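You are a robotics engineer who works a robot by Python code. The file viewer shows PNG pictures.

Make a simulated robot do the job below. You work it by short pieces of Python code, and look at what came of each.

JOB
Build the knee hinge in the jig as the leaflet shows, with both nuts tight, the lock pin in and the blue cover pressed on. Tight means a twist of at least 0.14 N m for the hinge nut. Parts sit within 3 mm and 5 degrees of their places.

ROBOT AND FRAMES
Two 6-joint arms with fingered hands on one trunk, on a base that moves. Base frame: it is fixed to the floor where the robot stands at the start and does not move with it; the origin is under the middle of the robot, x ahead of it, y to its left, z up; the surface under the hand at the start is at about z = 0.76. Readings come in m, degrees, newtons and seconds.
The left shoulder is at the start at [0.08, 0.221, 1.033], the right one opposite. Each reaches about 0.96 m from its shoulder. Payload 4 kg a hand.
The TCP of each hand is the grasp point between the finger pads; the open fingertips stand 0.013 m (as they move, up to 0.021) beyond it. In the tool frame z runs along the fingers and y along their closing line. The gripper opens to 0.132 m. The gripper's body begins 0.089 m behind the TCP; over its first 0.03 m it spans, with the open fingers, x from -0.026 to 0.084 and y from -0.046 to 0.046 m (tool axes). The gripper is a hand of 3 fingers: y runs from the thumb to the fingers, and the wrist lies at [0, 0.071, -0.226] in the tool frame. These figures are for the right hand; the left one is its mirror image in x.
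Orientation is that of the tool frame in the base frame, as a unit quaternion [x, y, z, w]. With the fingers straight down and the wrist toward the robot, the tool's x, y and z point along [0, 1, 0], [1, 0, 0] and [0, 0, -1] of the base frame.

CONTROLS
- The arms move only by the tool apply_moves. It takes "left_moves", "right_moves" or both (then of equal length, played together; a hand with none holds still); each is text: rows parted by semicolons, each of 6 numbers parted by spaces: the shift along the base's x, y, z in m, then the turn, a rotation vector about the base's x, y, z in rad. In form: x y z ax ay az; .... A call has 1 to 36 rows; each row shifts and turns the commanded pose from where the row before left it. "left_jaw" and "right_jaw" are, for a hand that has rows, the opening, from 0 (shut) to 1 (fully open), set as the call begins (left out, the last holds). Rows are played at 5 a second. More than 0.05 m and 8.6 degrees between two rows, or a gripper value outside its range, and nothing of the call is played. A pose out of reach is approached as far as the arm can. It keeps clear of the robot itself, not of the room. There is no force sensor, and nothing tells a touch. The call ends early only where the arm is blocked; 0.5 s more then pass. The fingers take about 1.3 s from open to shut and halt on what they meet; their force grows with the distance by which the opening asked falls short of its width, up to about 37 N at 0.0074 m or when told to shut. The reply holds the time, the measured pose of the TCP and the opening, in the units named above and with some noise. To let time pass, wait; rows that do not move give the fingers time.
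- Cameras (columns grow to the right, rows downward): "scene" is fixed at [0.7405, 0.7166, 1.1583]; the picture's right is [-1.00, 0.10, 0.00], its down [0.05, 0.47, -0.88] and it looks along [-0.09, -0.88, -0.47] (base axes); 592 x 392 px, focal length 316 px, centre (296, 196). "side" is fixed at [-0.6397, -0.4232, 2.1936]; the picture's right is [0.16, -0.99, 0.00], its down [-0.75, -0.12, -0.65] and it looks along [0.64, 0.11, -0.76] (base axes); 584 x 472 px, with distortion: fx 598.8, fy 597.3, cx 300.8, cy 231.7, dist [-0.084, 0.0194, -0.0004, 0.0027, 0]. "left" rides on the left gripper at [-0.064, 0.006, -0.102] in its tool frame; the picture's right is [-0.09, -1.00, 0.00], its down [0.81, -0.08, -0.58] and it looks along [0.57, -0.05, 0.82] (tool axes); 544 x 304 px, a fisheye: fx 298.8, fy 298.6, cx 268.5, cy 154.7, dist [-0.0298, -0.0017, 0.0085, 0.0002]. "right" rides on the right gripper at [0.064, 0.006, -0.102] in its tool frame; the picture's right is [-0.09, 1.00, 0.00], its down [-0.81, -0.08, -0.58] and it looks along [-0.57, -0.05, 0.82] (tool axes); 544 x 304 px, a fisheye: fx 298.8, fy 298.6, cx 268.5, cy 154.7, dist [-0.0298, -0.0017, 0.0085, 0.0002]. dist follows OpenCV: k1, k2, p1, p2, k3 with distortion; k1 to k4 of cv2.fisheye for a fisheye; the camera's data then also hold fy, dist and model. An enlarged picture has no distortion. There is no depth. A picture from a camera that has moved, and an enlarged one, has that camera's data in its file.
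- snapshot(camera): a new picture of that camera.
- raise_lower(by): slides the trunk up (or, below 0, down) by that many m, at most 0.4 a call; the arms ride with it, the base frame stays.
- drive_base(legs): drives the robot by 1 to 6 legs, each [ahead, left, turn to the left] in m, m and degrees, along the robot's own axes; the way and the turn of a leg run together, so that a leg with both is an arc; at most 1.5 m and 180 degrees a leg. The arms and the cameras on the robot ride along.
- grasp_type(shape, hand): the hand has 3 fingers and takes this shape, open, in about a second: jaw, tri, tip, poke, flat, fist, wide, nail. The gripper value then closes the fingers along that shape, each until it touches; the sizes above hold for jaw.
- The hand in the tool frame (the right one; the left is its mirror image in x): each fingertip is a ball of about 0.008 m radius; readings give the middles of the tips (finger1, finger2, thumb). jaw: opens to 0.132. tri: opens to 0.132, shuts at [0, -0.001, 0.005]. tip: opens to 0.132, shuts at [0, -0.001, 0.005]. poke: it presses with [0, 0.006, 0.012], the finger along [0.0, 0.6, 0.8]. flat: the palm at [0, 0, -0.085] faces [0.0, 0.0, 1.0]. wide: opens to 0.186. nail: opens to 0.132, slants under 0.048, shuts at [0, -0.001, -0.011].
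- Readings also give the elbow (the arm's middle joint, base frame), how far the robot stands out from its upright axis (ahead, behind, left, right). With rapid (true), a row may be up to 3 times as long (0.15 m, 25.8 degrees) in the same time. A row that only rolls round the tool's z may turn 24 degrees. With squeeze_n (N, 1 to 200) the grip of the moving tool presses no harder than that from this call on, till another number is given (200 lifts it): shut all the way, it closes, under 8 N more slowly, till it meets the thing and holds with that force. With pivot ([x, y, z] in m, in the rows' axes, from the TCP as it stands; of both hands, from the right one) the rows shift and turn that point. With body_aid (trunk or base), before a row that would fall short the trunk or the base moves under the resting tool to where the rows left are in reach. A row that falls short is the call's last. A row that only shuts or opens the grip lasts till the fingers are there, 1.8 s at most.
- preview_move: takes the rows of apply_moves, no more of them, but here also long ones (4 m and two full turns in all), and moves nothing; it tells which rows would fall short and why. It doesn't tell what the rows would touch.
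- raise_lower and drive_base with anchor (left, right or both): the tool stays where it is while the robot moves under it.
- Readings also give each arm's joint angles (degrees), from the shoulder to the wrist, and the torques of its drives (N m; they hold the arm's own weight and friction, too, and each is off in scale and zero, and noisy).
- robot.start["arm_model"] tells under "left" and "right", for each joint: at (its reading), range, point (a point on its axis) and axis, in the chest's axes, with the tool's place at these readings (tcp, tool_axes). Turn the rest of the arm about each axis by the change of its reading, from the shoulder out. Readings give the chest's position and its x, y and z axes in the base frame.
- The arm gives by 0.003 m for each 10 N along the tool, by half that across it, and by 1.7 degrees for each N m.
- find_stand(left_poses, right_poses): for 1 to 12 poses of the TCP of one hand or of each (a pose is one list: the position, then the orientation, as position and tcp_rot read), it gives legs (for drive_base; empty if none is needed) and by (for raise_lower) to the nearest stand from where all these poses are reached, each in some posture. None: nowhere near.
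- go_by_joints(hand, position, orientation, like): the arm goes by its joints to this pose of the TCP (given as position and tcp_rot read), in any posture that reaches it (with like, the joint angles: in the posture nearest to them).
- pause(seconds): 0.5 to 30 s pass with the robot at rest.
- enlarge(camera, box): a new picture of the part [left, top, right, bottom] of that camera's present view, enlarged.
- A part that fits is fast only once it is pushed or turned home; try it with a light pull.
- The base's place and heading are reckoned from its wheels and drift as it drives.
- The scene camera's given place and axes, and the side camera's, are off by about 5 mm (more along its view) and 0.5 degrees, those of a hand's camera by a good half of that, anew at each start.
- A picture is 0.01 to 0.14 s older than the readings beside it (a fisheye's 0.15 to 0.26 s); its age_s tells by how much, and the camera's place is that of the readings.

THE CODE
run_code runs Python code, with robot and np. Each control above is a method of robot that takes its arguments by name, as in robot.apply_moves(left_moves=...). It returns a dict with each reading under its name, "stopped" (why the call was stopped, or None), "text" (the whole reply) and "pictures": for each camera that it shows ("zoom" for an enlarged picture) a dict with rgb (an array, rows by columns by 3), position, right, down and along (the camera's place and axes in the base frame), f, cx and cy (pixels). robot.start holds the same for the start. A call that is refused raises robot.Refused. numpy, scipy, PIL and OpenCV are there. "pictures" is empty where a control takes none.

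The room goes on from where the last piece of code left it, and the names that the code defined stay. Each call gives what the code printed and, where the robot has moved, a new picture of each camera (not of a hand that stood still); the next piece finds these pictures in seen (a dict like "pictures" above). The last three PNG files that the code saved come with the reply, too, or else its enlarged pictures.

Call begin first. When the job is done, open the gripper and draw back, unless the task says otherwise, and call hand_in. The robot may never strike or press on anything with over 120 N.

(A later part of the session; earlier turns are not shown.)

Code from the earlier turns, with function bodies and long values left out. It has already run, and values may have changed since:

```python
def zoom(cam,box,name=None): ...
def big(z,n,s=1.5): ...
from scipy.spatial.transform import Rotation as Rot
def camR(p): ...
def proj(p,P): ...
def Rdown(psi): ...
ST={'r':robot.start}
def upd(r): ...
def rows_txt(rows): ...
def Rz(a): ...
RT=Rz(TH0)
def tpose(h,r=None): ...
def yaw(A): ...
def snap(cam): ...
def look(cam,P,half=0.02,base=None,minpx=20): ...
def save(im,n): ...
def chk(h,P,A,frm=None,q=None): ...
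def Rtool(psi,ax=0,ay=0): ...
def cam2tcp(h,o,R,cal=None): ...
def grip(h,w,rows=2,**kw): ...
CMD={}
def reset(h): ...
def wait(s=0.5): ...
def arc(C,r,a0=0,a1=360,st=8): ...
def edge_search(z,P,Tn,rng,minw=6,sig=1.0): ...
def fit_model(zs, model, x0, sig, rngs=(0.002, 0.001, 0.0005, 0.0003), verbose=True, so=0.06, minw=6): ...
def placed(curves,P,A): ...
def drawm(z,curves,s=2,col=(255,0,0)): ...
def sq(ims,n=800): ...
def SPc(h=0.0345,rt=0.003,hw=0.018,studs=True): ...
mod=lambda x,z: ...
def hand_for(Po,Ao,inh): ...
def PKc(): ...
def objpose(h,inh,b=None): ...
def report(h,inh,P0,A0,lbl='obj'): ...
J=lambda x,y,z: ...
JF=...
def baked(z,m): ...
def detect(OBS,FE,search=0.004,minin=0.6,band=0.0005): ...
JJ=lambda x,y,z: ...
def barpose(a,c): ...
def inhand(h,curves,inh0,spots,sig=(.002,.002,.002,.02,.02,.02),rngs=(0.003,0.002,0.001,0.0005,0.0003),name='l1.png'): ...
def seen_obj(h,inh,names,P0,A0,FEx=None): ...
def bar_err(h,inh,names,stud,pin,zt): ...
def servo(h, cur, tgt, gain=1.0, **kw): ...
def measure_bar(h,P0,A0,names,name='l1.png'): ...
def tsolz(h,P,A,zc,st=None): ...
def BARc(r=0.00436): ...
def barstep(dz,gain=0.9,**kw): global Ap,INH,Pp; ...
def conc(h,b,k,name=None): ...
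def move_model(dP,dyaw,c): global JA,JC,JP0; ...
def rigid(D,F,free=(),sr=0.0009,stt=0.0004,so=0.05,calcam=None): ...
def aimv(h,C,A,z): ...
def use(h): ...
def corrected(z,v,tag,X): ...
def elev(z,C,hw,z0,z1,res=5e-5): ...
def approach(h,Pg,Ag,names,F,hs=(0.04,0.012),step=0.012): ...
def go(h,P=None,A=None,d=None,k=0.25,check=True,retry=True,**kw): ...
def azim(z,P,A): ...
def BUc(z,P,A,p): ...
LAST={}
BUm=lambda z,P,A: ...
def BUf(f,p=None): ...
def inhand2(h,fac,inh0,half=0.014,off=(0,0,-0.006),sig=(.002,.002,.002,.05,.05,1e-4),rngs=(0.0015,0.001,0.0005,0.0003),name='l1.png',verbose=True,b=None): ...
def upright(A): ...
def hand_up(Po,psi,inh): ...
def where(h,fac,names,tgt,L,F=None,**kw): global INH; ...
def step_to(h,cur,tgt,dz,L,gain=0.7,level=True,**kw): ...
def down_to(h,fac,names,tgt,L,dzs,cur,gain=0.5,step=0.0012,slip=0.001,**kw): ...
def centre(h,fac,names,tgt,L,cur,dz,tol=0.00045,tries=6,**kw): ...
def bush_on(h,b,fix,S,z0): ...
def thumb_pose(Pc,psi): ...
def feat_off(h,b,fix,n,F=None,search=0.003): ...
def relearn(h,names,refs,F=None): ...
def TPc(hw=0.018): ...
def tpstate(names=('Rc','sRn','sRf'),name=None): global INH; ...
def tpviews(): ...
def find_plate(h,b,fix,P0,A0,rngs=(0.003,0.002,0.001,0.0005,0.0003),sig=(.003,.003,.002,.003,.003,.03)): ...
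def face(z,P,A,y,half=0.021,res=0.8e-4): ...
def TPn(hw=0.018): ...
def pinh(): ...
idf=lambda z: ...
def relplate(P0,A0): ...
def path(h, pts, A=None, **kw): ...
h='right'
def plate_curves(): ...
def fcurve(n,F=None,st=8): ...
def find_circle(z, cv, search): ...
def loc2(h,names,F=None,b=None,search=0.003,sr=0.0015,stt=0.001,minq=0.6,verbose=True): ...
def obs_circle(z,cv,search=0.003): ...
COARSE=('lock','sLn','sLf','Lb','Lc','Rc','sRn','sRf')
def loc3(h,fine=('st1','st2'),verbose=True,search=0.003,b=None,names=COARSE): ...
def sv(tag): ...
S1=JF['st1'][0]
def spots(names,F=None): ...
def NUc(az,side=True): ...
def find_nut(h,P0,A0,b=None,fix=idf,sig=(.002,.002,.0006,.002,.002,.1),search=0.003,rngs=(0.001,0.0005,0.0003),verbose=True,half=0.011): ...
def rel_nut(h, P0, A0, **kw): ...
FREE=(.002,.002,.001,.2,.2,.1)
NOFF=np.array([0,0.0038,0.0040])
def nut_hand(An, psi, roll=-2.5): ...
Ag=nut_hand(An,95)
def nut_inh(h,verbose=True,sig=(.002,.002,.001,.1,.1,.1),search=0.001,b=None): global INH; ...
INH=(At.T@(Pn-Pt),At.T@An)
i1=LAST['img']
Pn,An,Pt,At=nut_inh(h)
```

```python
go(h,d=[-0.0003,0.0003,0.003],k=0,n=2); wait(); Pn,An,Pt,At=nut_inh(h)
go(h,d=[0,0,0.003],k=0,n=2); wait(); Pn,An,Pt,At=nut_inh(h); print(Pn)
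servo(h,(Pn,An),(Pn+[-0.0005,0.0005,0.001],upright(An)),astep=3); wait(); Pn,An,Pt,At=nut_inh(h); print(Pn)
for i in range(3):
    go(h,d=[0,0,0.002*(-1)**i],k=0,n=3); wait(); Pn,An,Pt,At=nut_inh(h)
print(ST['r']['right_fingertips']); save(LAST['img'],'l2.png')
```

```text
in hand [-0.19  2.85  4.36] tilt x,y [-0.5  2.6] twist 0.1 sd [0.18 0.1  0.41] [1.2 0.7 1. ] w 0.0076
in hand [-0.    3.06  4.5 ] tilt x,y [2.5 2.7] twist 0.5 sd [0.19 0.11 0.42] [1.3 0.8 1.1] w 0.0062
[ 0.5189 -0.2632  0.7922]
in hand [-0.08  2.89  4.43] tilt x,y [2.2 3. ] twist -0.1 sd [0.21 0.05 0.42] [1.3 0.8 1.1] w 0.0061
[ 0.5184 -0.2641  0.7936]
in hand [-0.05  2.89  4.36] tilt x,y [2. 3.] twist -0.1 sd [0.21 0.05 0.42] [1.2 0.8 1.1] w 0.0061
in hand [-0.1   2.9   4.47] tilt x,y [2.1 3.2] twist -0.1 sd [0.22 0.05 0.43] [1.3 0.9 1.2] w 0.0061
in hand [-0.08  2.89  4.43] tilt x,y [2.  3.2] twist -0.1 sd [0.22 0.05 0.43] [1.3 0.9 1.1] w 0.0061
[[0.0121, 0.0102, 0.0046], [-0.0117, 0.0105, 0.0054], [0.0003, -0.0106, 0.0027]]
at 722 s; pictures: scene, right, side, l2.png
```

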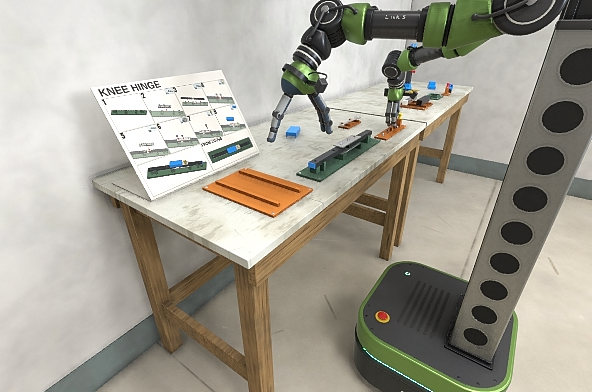

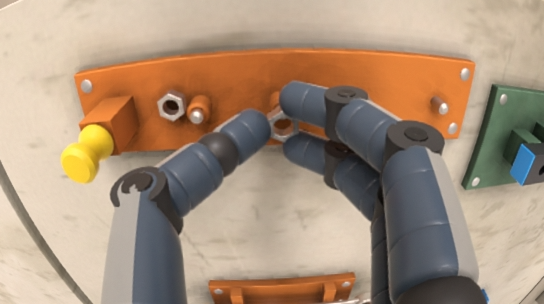

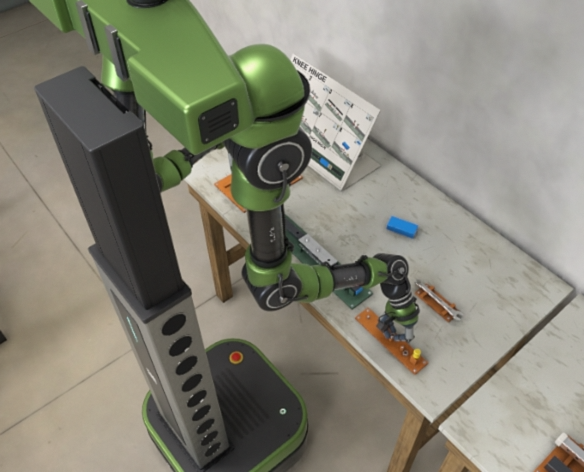

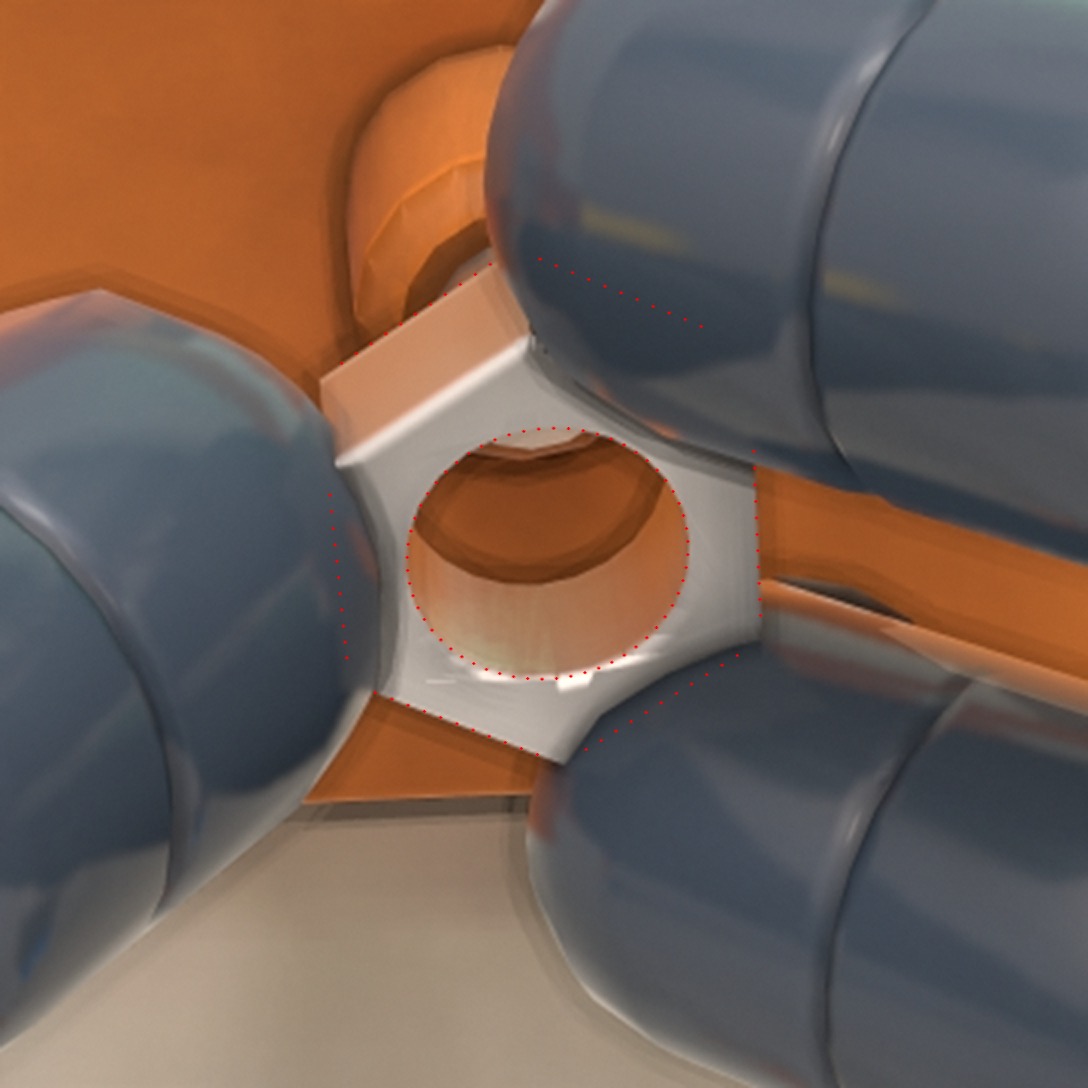

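```python
NH=0.0065
def nut_pose(top,psi):
    A=upright(Rdown(psi)@INH[1]); return hand_for(top,A,INH)
P1,A1=nut_pose(np.r_[0.53,-0.24,0.835],94); go(h,P1,A1,step=0.012,k=0)
P1,A1=nut_pose(np.r_[0.546,-0.02,0.835],130); go(h,P1,A1,step=0.02,k=0.2); nut_inh(h)
P1,A1=nut_pose(S1+[0,0,NH+0.012],180); print(chk(h,P1,A1)); go(h,P1,A1,step=0.02,k=0.2)
P1,A1=nut_pose(S1+[0,0,NH+0.005],180); go(h,P1,A1,step=0.004,k=0); wait()
def nstate(S,fine,names=COARSE,pic=True):
    b,fix=loc3(h,fine=fine,names=names); nut_inh(h,b=b); Pp,Ap,_=objpose(h,INH,fix(b)); bot=Pp+Ap@[0,0,-NH]
    print('  bottom-stud top',((bot-S)*1e3).round(2),'tilt',np.degrees(Ap[:2,2]).round(1),'yaw %.1f'%((yaw(Ap)-90+30)%60-30))
    if pic:
        z=fix(look(h,Pp,0.012,b)); save(drawm(z,placed(NUc(azim(z,Pp,Ap)),Pp,Ap)+[arc(S,0.003)]),'l1.png'); big(zoom('scene',[333,130,363,152]),'l2.png',1.5)
    return Pp,Ap,bot
cur=nstate(S1,('st1','st2'))
```

```text
!! off by 3.6 mm 0.2 deg ["right joints allow a turn about the tool's z of: [90.0, -60.0]"]
in hand [-0.1   2.89  4.38] tilt x,y [2.  2.9] twist -0.3 sd [0.15 0.16 0.42] [1.  1.1 1.1] w 0.0061
(np.float64(42.0), array([ -45.1,    3.1,    0. ,   73.7,  -33.2,  -55. , -120.9]), np.float64(1.179))
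loc ['sLn', 'sLf', 'Lb', 'Lc', 'st2'] {'st1': 0.51, 'st2': 1.0} rot [ 0.03 -0.1   0.06] t [-0.53 -1.44  0.04] res [0.03 0.01 0.02 0.02 0.01]
in hand [-0.09  2.89  4.37] tilt x,y [2.2 3. ] twist -0.4 sd [0.05 0.23 0.44] [0.8 1.3 1.2] w 0.0061
  bottom-stud top [-1.37 -0.57  4.08] tilt [ 0.1 -0.2] yaw -29.9
at 730 s; pictures: scene, right, side, l1.png, l2.png
```

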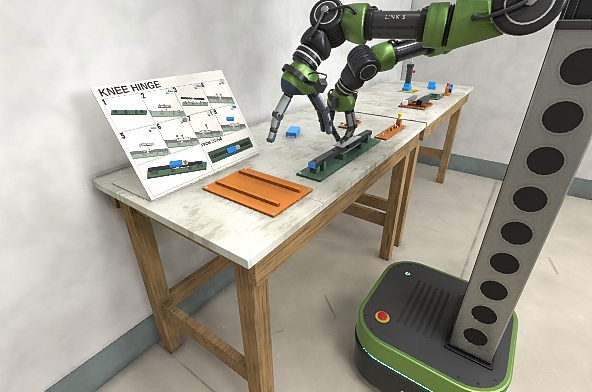

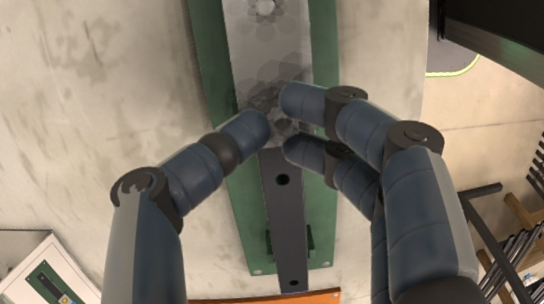

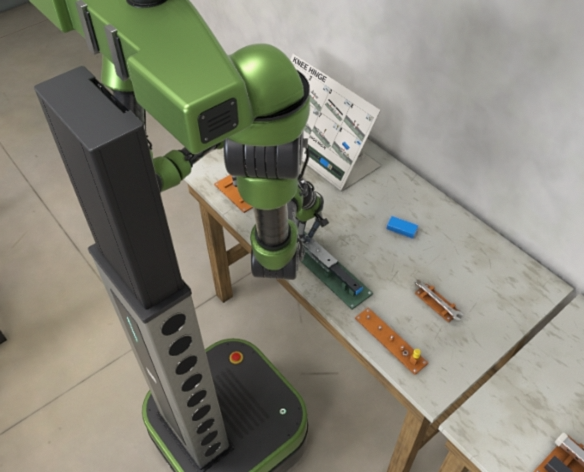

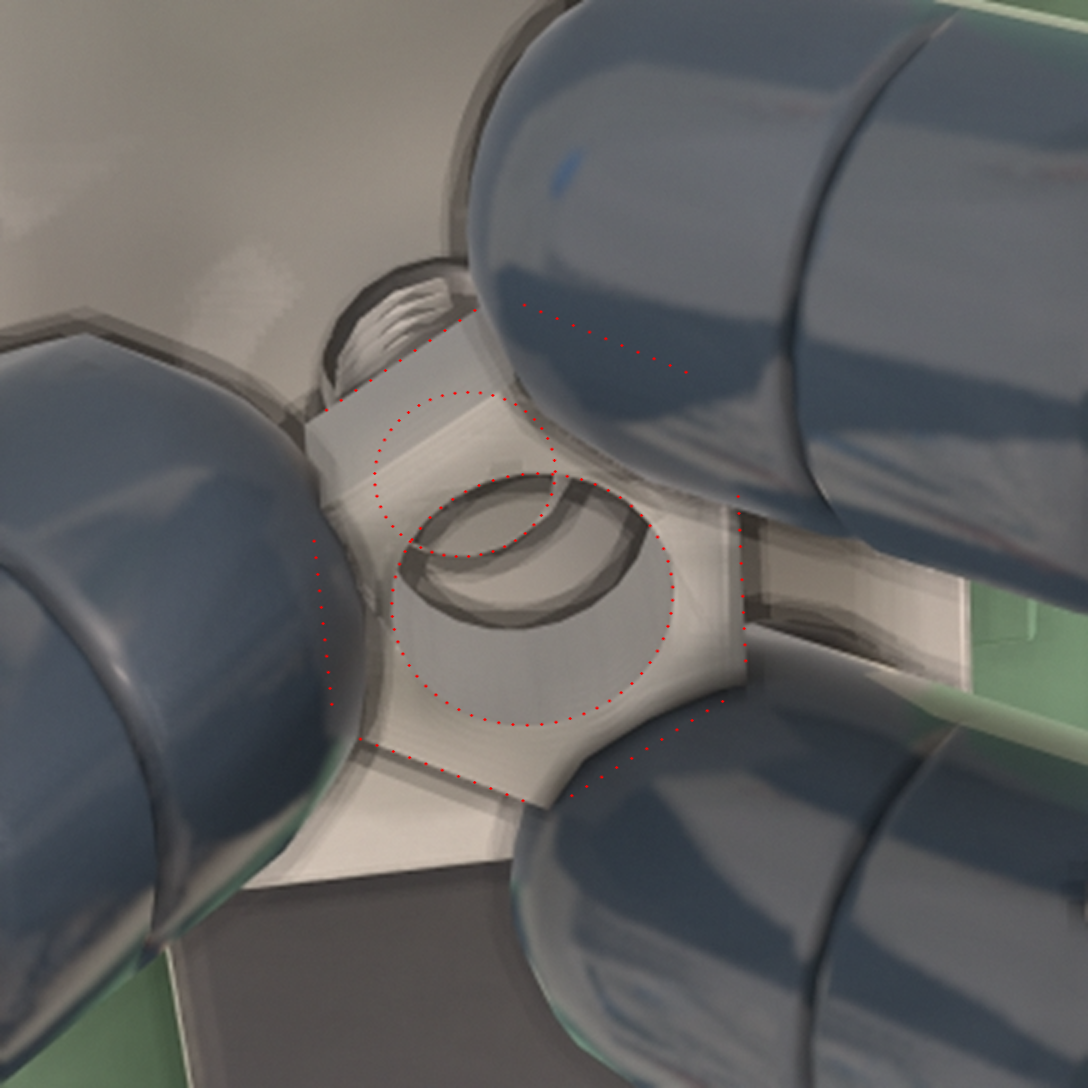

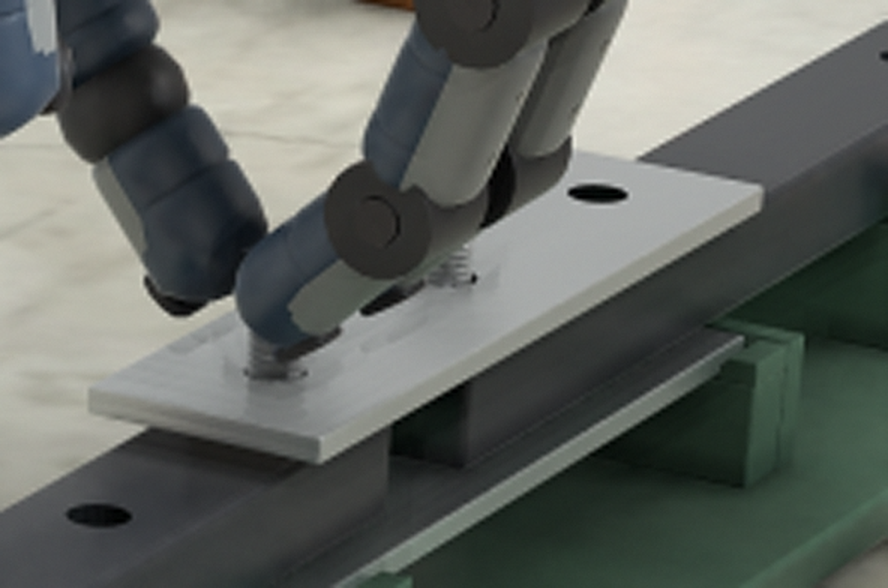

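```python
def nstep(S,cur,dz,gain=0.9,level=False):
    Pp,Ap,bot=cur; nb=bot+(S-bot)*gain; nb[2]=S[2]+dz
    servo(h,(bot,Ap),(nb,upright(Ap) if level else Ap),n=1); wait()
FN=('st2',)
for i in range(5):
    nstep(S1,cur,0.0008); cur=nstate(S1,FN,pic=False)
    if np.linalg.norm((cur[2]-S1)[:2])<0.0004: break
for i in range(3):
    z0=INH[0][2]; e=(S1-cur[2]); e[2]=0
    go(h,d=e*0.6+[0,0,-0.0011],k=0,n=1); wait(); cur=nstate(S1,FN)
    if INH[0][2]<z0-0.0005 or (cur[2]-S1)[2]<-0.002: break
```

```text
loc ['sLn', 'sLf', 'Lb', 'Lc', 'st2'] {'st2': 1.0} rot [ 0.02 -0.02 -0.08] t [-0.47 -0.02 -0.06] res [0.02 0.   0.02 0.03 0.01]
in hand [-0.08  2.89  4.35] tilt x,y [2.2 3. ] twist -0.3 sd [0.05 0.23 0.44] [0.8 1.3 1.2] w 0.0061
  bottom-stud top [-0.38  0.05  1.64] tilt [ 0.  -0.3] yaw -30.0
loc ['sLn', 'sLf', 'Lb', 'Lc', 'st2'] {'st2': 1.0} rot [-0.01 -0.08 -0.  ] t [-1.5  -0.31  0.  ] res [0.02 0.01 0.01 0.02 0.01]
in hand [-0.06  2.89  4.32] tilt x,y [2.2 3. ] twist -0.4 sd [0.05 0.24 0.45] [0.8 1.4 1.2] w 0.0061
  bottom-stud top [-0.25 -0.13  0.33] tilt [ 0.  -0.2] yaw -29.9
loc ['sLn', 'sLf', 'Lb', 'Lc', 'st2'] {'st2': 1.0} rot [-0.   -0.04  0.09] t [ 0.06 -0.69 -0.51] res [0.03 0.01 0.02 0.02 0.01]
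in hand [-0.11  2.87  4.46] tilt x,y [2.2 3.1] twist -0.4 sd [0.05 0.23 0.45] [0.8 1.3 1.2] w 0.0061
  bottom-stud top [ 0.04 -0.26 -1.23] tilt [-0.  -0.2] yaw -29.9
loc ['sLn', 'sLf', 'Lb', 'Lc', 'st2'] {'st2': 1.0} rot [-0.   -0.08  0.09] t [-0.02 -0.65 -0.55] res [0.02 0.01 0.02 0.02 0.01]
in hand [-0.13  2.99  4.17] tilt x,y [2.3 3.3] twist -0.4 sd [0.05 0.22 0.43] [0.8 1.3 1.2] w 0.0066
  bottom-stud top [ 0.05 -0.18 -1.38] tilt [-0.2 -0.3] yaw -29.9
at 734 s; pictures: scene, right, side, l1.png, l2.png
```

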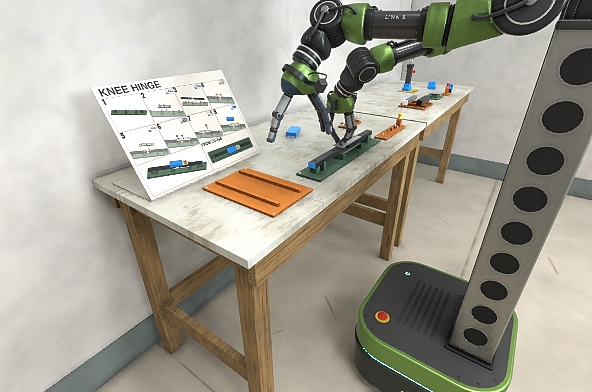

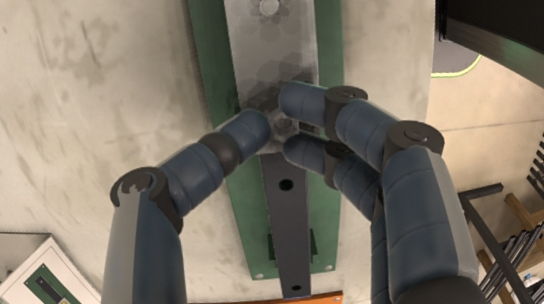

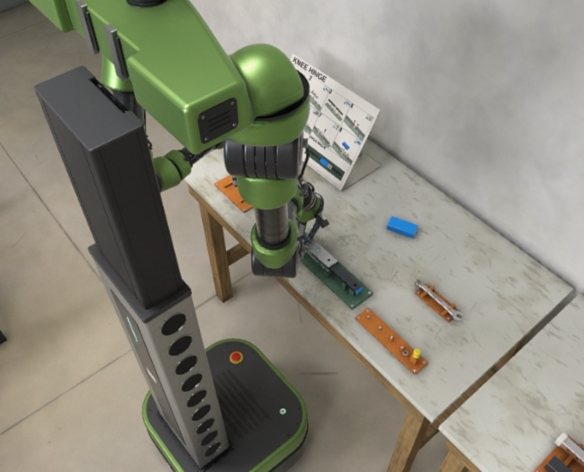

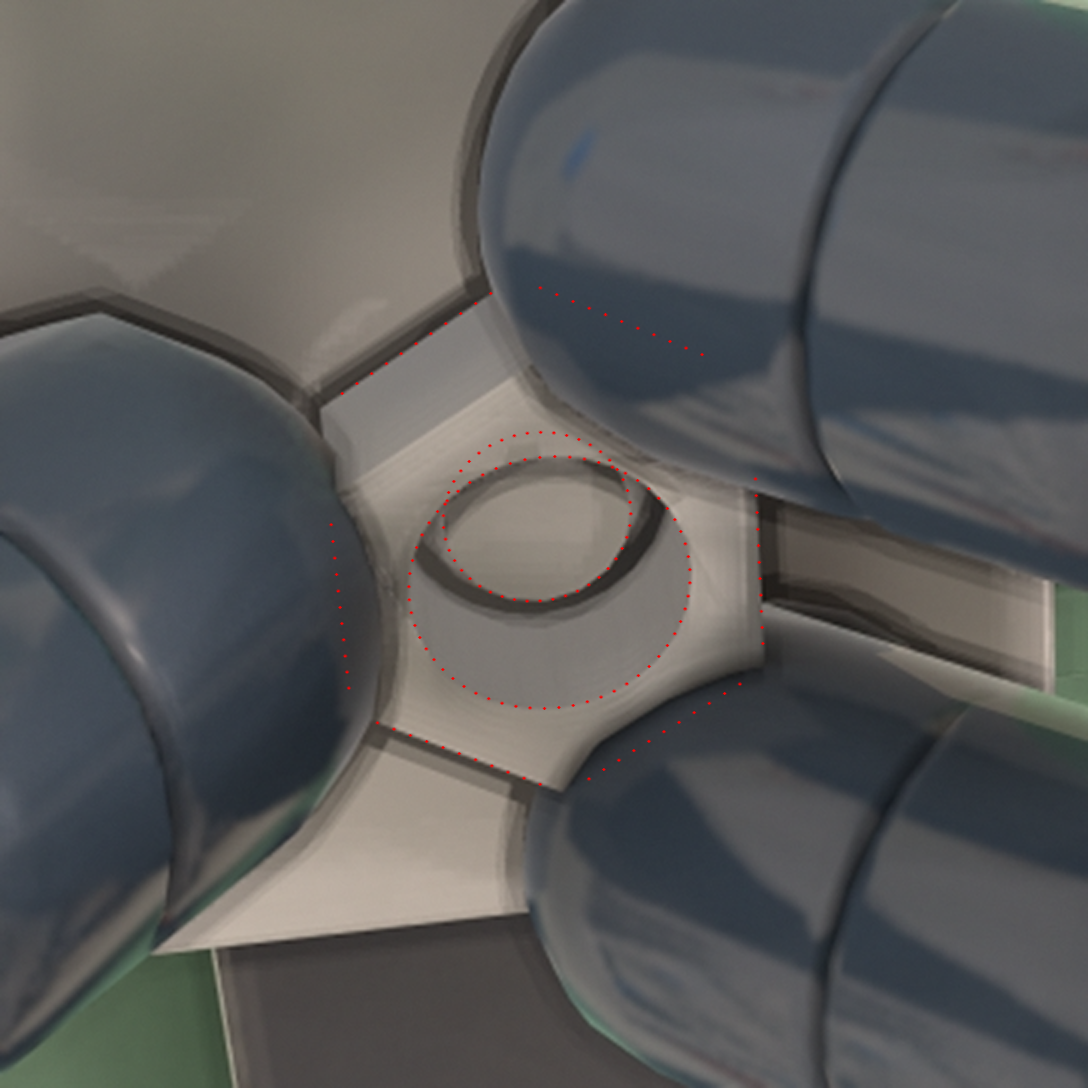

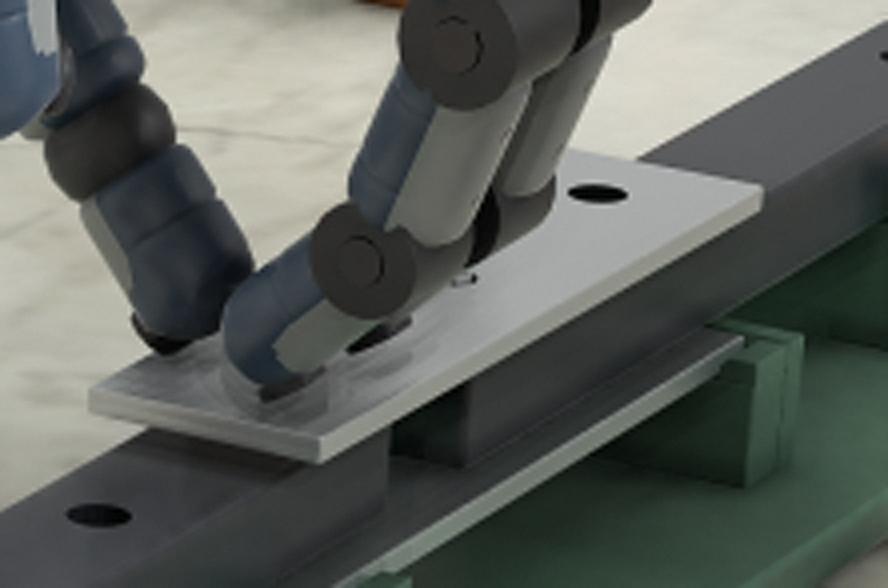

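```python
def turn(h,deg,off,d=(0,0,0),astep=8,**kw):
    # turn the hand about the vertical through the tool-frame point off, and shift by d meanwhile
    P0,A0=CMD[h]; C=P0+A0@np.array(off); n=max(1,int(np.ceil(abs(deg)/astep))); d=np.array(d,float)
    pts=[(C+Rz(deg*(i+1)/n)@(P0-C)+d*(i+1)/n,1) for i in range(n)]
    P,A=P0,A0; q=None; m=99
    for k in range(1,4):
        Pk=C+Rz(deg*k/3)@(P0-C)+d*k/3; Ak=Rz(deg*k/3)@A0; c=chk(h,Pk,Ak,frm=(P,A),q=q); P,A,q=Pk,Ak,c[1]; m=min(m,c[0])
    if m<1.5: raise RuntimeError(f'joint limit {m}')
    rows=[]; Pp_=P0
    for P,_ in pts: rows.append(np.r_[RT@(P-Pp_),0,0,np.radians(deg)/n]); Pp_=P
    if 'jaw' in kw: kw[h+'_jaw']=kw.pop('jaw')
    for i in range(0,n,36):
        r=upd(robot.apply_moves(**{h+'_moves':rows_txt(rows[i:i+36])},**kw))
        if r['stopped']: reset(h); raise RuntimeError('stopped '+str(r['stopped']))
    CMD[h]=[Pp_,Rz(deg)@A0]; Pm,Am=tpose(h); ea=np.degrees(Rot.from_matrix(Am@CMD[h][1].T).magnitude())
    if np.linalg.norm(Pm-Pp_)>0.0035 or ea>1.5: print('!! off',((Pm-Pp_)*1e3).round(1),round(ea,1),[l for l in r['text'].split('\n') if ':' not in l[:32]])
    return r
INH0=(INH[0].copy(),INH[1].copy()); INH0[0][2]=0.0041
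def hand_err(S):
    # where the grip's centre is against the stud's axis, and its height over the stud top
    z=LAST['fix'](LAST['b']); Pt,At=cam2tcp(h,z['position'],camR(z)); e=Pt+At@INH0[0]-S
    print('  psi %.1f'%yaw(At),'grip centre - stud',(e*1e3).round(2),'cmd-true',((CMD[h][0]-Pt)*1e3).round(2)); return e
e=hand_err(S1)
for i in range(3):
    turn(h,-30,INH0[0],d=[-e[0]*0.6,-e[1]*0.6,-0.00012],astep=6); wait(); cur=nstate(S1,FN,pic=(i==2)); e=hand_err(S1)
    if np.abs(cur[1][:2,2]).max()>0.12: break
```

```text
psi 179.7 grip centre - stud [ 0.03 -0.22  5.19] cmd-true [1.46 0.99 0.02]
loc ['sLf'] {'st2': 0.42} rot [-0.01  0.01  0.01] t [-0.23 -0.07 -0.17] res [0.]
in hand [0.35 2.74 3.83] tilt x,y [2.5 2.9] twist -5.8 sd [0.09 0.21 0.43] [0.8 1.3 1.2] w 0.0067
  bottom-stud top [ 0.13  1.16 -1.77] tilt [-0.  -0.1] yaw 5.5
  psi 149.7 grip centre - stud [0.14 1.69 4.45] cmd-true [ 1.33 -0.82  0.64]
loc ['lock', 'sLn', 'Lc', 'st2'] {'st2': 0.96} rot [0.01 0.06 0.12] t [-0.59 -0.17  0.28] res [0.03 0.01 0.01 0.04]
in hand [0.01 2.81 4.25] tilt x,y [2.2 2.8] twist -7.3 sd [0.19 0.14 0.45] [1.  1.1 1.2] w 0.0066
  bottom-stud top [-0.27 -0.16 -1.45] tilt [-0.  -0.2] yaw -22.8
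  psi 119.9 grip centre - stud [-0.23  0.04  5.21] cmd-true [ 1.62 -0.17 -0.24]
loc ['lock', 'sLn', 'sLf', 'Lb', 'Lc', 'sRf', 'st2'] {'st2': 0.98} rot [ 0.14 -0.08  0.01] t [0.93 0.73 0.71] res [0.05 0.03 0.08 0.02 0.06 0.03 0.02]
in hand [0.2  3.01 3.98] tilt x,y [2.2 3. ] twist -7.4 sd [0.23 0.04 0.44] [1.2 0.8 1.2] w 0.0067
  bottom-stud top [ 0.08 -0.08 -1.79] tilt [-0.3  0.2] yaw 7.4
  psi 90.1 grip centre - stud [ 0.38 -0.06  4.58] cmd-true [ 1.15 -0.09  0.26]
at 740 s; pictures: scene, right, side, l1.png, l2.png
```

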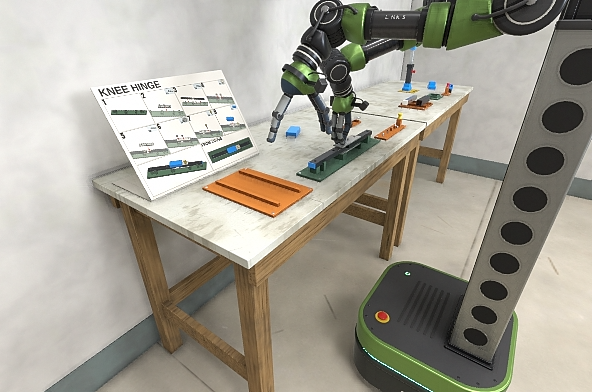

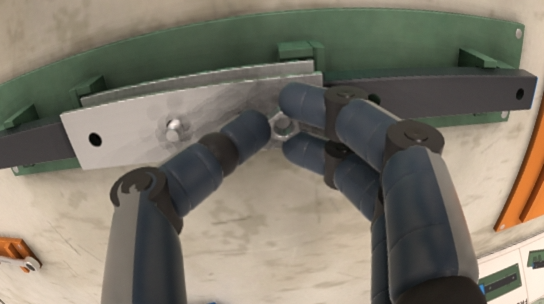

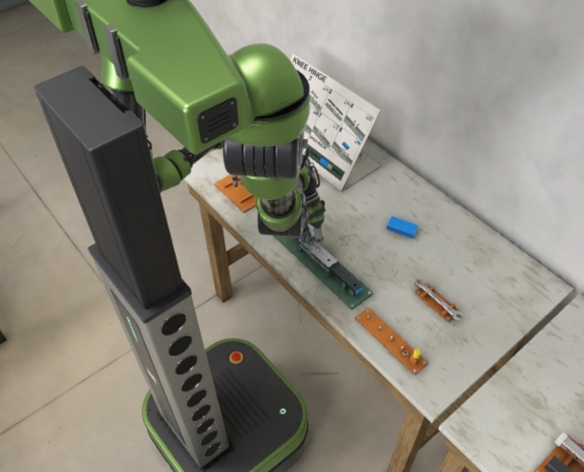

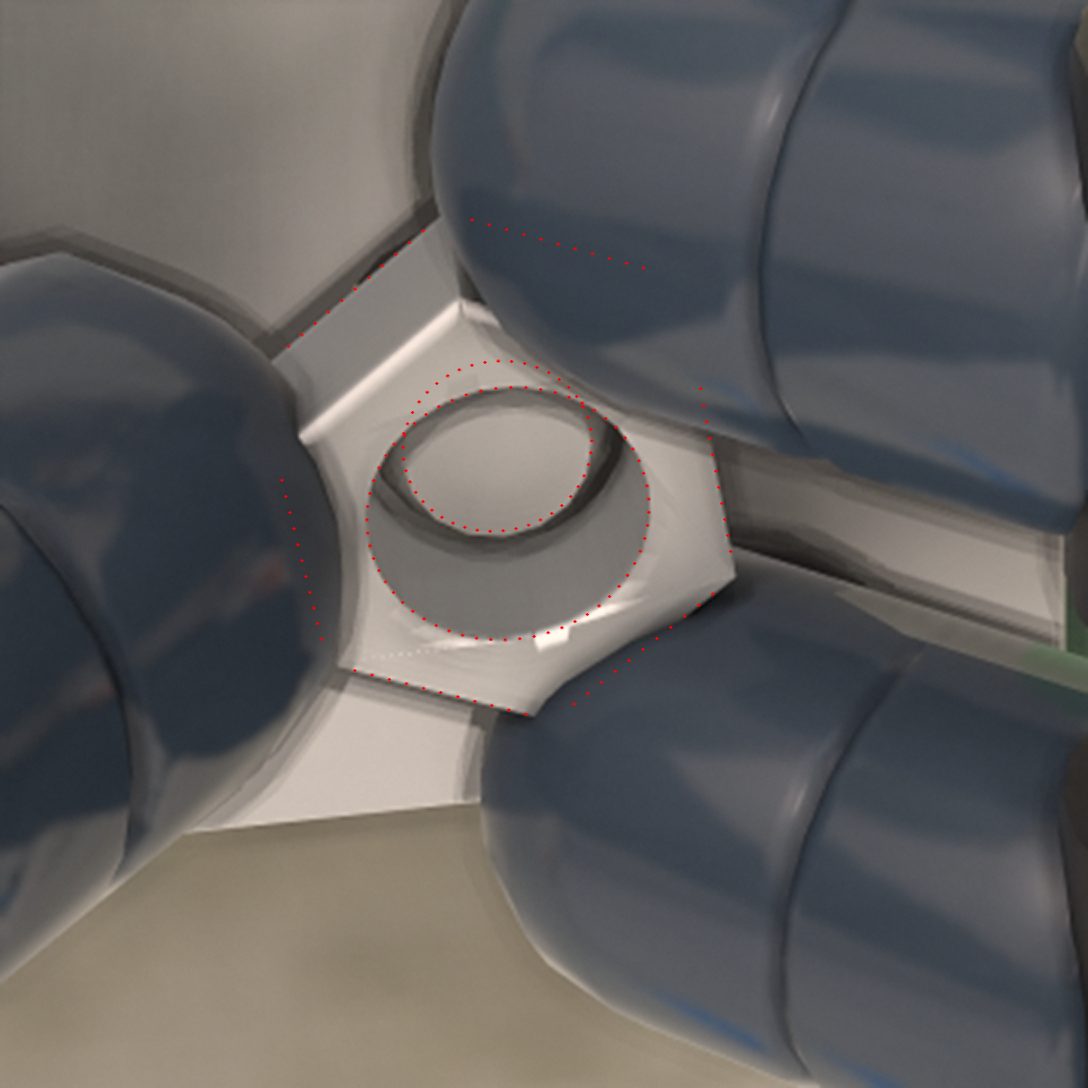

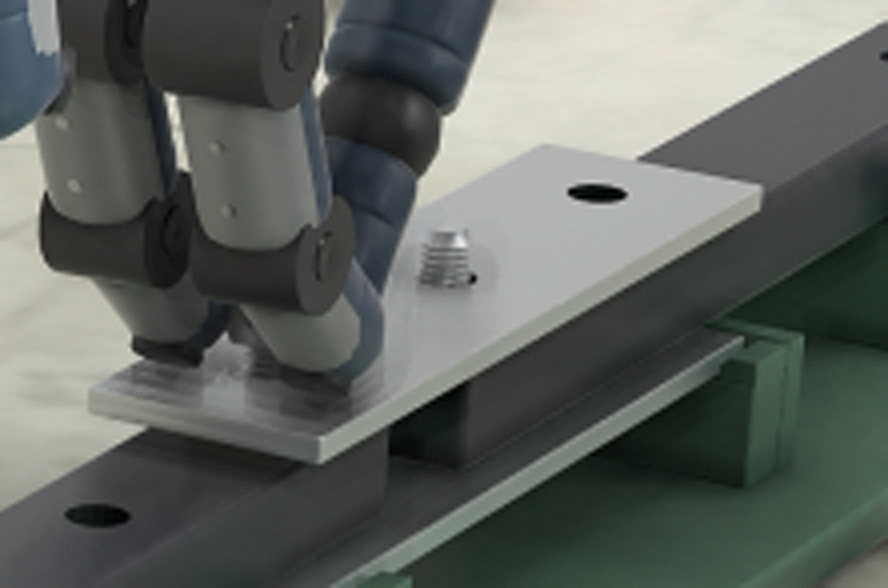

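```python
LOG=[]
for i in range(6):
    turn(h,-32,INH0[0],d=[-e[0]*0.6,-e[1]*0.6,(0.0045-e[2])*0.6],astep=8); wait(); cur=nstate(S1,FN,pic=(i==5)); e=hand_err(S1)
    if len(LAST['D'])<2: e[:2]*=0.3; e[2]=0.0045
    if np.abs(cur[1][:2,2]).max()>0.12: break
```

```text
loc ['Lb', 'Rc', 'sRn'] {'st2': 0.31} rot [0.08 0.02 0.06] t [ 1.14  0.42 -0.17] res [0.01 0.07 0.05]
in hand [-0.    2.84  3.94] tilt x,y [2.4 3.1] twist -7.7 sd [0.21 0.1  0.44] [1.3 0.8 1.2] w 0.0067
  bottom-stud top [-0.16  0.06 -1.46] tilt [-0.1  0.2] yaw -24.2
  psi 58.1 grip centre - stud [0.02 0.15 4.89] cmd-true [ 1.28 -0.25 -0.09]
loc ['lock', 'Lb', 'sRf', 'st2'] {'st2': 1.0} rot [ 0.03 -0.12 -0.13] t [ 1.   -0.14  0.8 ] res [0.04 0.01 0.01 0.03]
in hand [0.38 2.78 3.88] tilt x,y [2.1 2.7] twist -7.9 sd [0.13 0.2  0.46] [1.1 1.  1.2] w 0.0069
  bottom-stud top [-0.03  0.25 -1.61] tilt [-0.1  0.2] yaw 4.0
  psi 26.2 grip centre - stud [ 0.38 -0.09  4.66] cmd-true [ 0.9  -0.12 -0.1 ]
loc ['lock', 'Lb', 'sRn', 'sRf', 'st2'] {'st2': 1.0} rot [0.17 0.08 0.02] t [0.25 0.17 0.7 ] res [0.02 0.02 0.03 0.03 0.04]
in hand [0.09 2.55 4.  ] tilt x,y [2.1 2.8] twist -8.3 sd [0.04 0.24 0.46] [0.7 1.3 1.2] w 0.0069
  bottom-stud top [ 0.16  0.38 -1.6 ] tilt [-0.2  0. ] yaw -27.6
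  psi 354.1 grip centre - stud [0.56 0.12 4.81] cmd-true [ 0.53 -0.26 -0.33]
loc ['Lb'] {'st2': 0.22} rot [-0.01  0.    0.  ] t [-0.13 -0.4   0.04] res [0.]
in hand [0.21 2.55 4.05] tilt x,y [2.2 2.7] twist -8.7 sd [0.14 0.23 0.52] [0.8 1.4 1.3] w 0.0069
  bottom-stud top [ 0.24  0.14 -2.42] tilt [-0.2  0.4] yaw 0.8
  psi 322.1 grip centre - stud [ 0.35 -0.36  4.04] cmd-true [0.4  0.14 0.25]
loc ['sLn', 'Lb', 'Lc', 'Rc', 'sRn', 'sRf'] {'st2': 0.58} rot [0.08 0.06 0.09] t [ 0.91  0.61 -0.71] res [0.03 0.09 0.05 0.02 0.05 0.07]
in hand [0.21 2.78 4.69] tilt x,y [1.6 1.5] twist -8.5 sd [0.27 0.15 0.59] [1.4 1.4 1.5] w 0.0065
  bottom-stud top [ 0.47 -0.19 -2.56] tilt [-0.7  1.4] yaw 28.5
  psi 290.0 grip centre - stud [ 0.11 -0.33  4.52] cmd-true [ 0.56  0.16 -0.23]
loc ['lock', 'sLn', 'sLf', 'Lb', 'Lc', 'st2'] {'st2': 1.0} rot [0.05 0.   0.06] t [0.17 0.77 0.63] res [0.37 0.04 0.03 0.13 0.04 0.21]
in hand [0.45 2.56 4.24] tilt x,y [3. 2.] twist -8.8 sd [0.27 0.05 0.54] [1.6 0.9 1.3] w 0.0069
  bottom-stud top [ 0.53 -0.16 -1.93] tilt [1.  0.4] yaw -3.0
  psi 258.2 grip centre - stud [-0.01 -0.41  4.7 ] cmd-true [ 0.65  0.47 -0.45]
at 750 s; pictures: scene, right, side, l1.png, l2.png
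```

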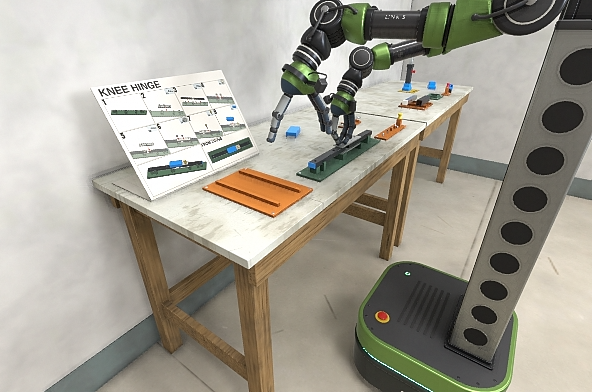

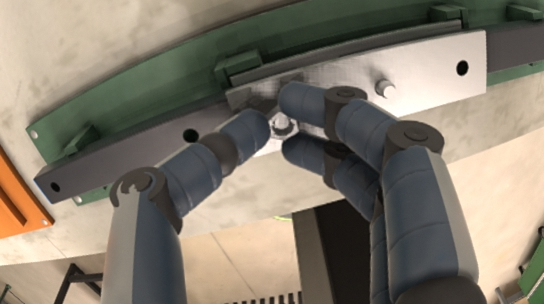

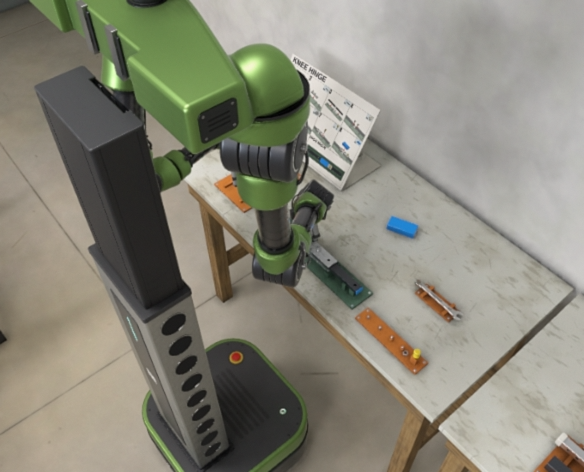

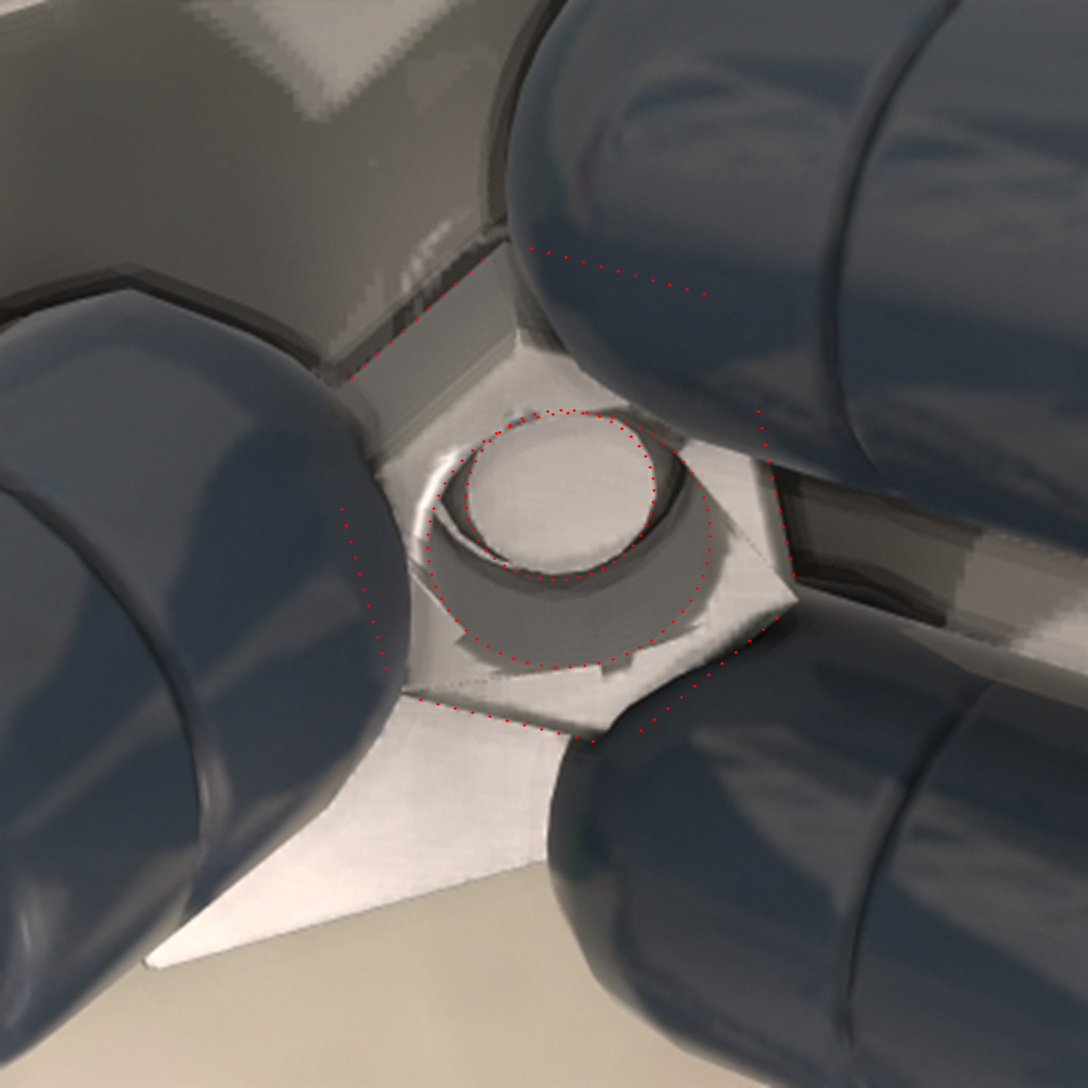

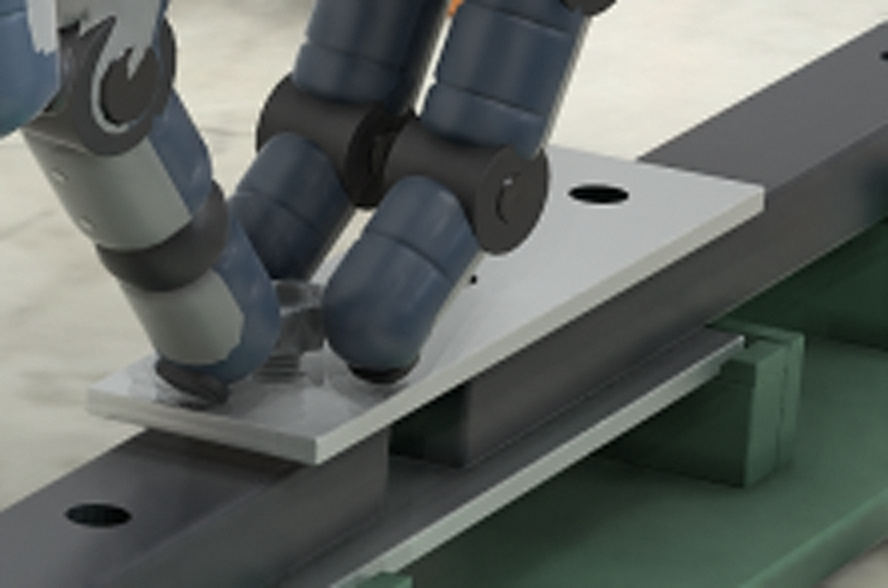

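```python
NUT={1:dict(z=0.0045,yaw=-3.0,turned=273.),2:dict(z=0.005,yaw=0.,turned=0.)}
def nut_on(h,k,fine,search=0.0,yaws=None,verbose=True,names=COARSE):
    S=JF['st%d'%k][0]; N=NUT[k]; b,fix=loc3(h,fine=fine,verbose=False,names=names); nref=len(LAST['D'])
    z=fix(look(h,S+[0,0,N['z']],0.011,b)); best=None
    s0=0.00025 if nref>=3 else 0.0007
    for y0 in (yaws or [N['yaw']]):
        A0=Rz(y0); cv=NUc(azim(z,S+[0,0,N['z']],A0)); d=np.zeros(3)
        if nref<3 or search:
            pc=placed(cv,S+[0,0,N['z']],A0); d,_=find_circle(z,(np.vstack([c[0] for c in pc]),np.vstack([c[1] for c in pc])),search or 0.0016)
        def mod(x,z,cv=cv,A0=A0): return placed(cv,S+x[:3]+[0,0,x[3]],Rz(np.degrees(x[4]))@A0)+[arc(S+x[:3],0.003,st=8)]
        x0=np.r_[0,0,0,N['z'],0]
        if nref<3 or search: x0[:3]=d
        x,sd=fit_model([z],mod,x0,(s0,s0,s0,0.001,0.1),(0.001,0.0005,0.0003,0.0002),verbose=False)
        P,T=[np.vstack(a) for a in zip(*mod(x,z))]; i,q,n,sc=edge_search(z,P,T,0.0002,5); e=np.abs(((proj(z,P[i])-q)*n).sum(1)*sc*1e3); ql=(e<0.07).sum()/len(P)
        if best is None or ql>best[0]: best=(ql,x,sd,y0,mod(x,z))
    ql,x,sd,y0,cvs=best; yw=(y0+np.degrees(x[4])+30)%60-30; LAST['img']=drawm(z,cvs)
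    zb=fix(b); Pt,At=cam2tcp(h,zb['position'],camR(zb)); Pt=Pt-x[:3]
    if verbose: print('nut %d: top %.2f (+-%.2f) yaw %.1f q %.2f refs %d shift'%(k,x[3]*1e3,sd[3]*1e3,yw,ql,nref),(x[:3]*1e3).round(2),'| psi %.1f tcp-stud'%yaw(At),((Pt-S)*1e3).round(2),'cmd-true',((CMD[h][0]-Pt)*1e3).round(2))
    if ql>0.45: N['z']=x[3]; N['yaw']=yw
    return Pt,At,ql
grip(h,0.016); wait(); Pt,At,ql=nut_on(h,1,FN); i1=LAST['img']
go(h,d=[0,0,0.002],k=0,n=1); 
turn(h,140,INH0[0],astep=8.4); turn(h,142,INH0[0],astep=8.4); wait(); Pt,At,ql=nut_on(h,1,FN)
save(sq([i1,LAST['img']],750),'l1.png'); big(zoom('scene',[333,130,363,152]),'l2.png',1.5)
```

```text
nut 1: top 3.83 (+-0.13) yaw -3.0 q 0.70 refs 6 shift [ 0.25 -0.11  0.07] | psi 258.3 tcp-stud [0.04 2.21 8.71] cmd-true [ 1.22  0.95 -0.49]
nut 1: top 3.84 (+-0.11) yaw -3.2 q 0.87 refs 5 shift [ 0.16 -0.12  0.03] | psi 179.7 tcp-stud [ 2.45 -0.79  9.61] cmd-true [1.36 0.84 0.6 ]
at 761 s; pictures: scene, right, side, l1.png, l2.png
```

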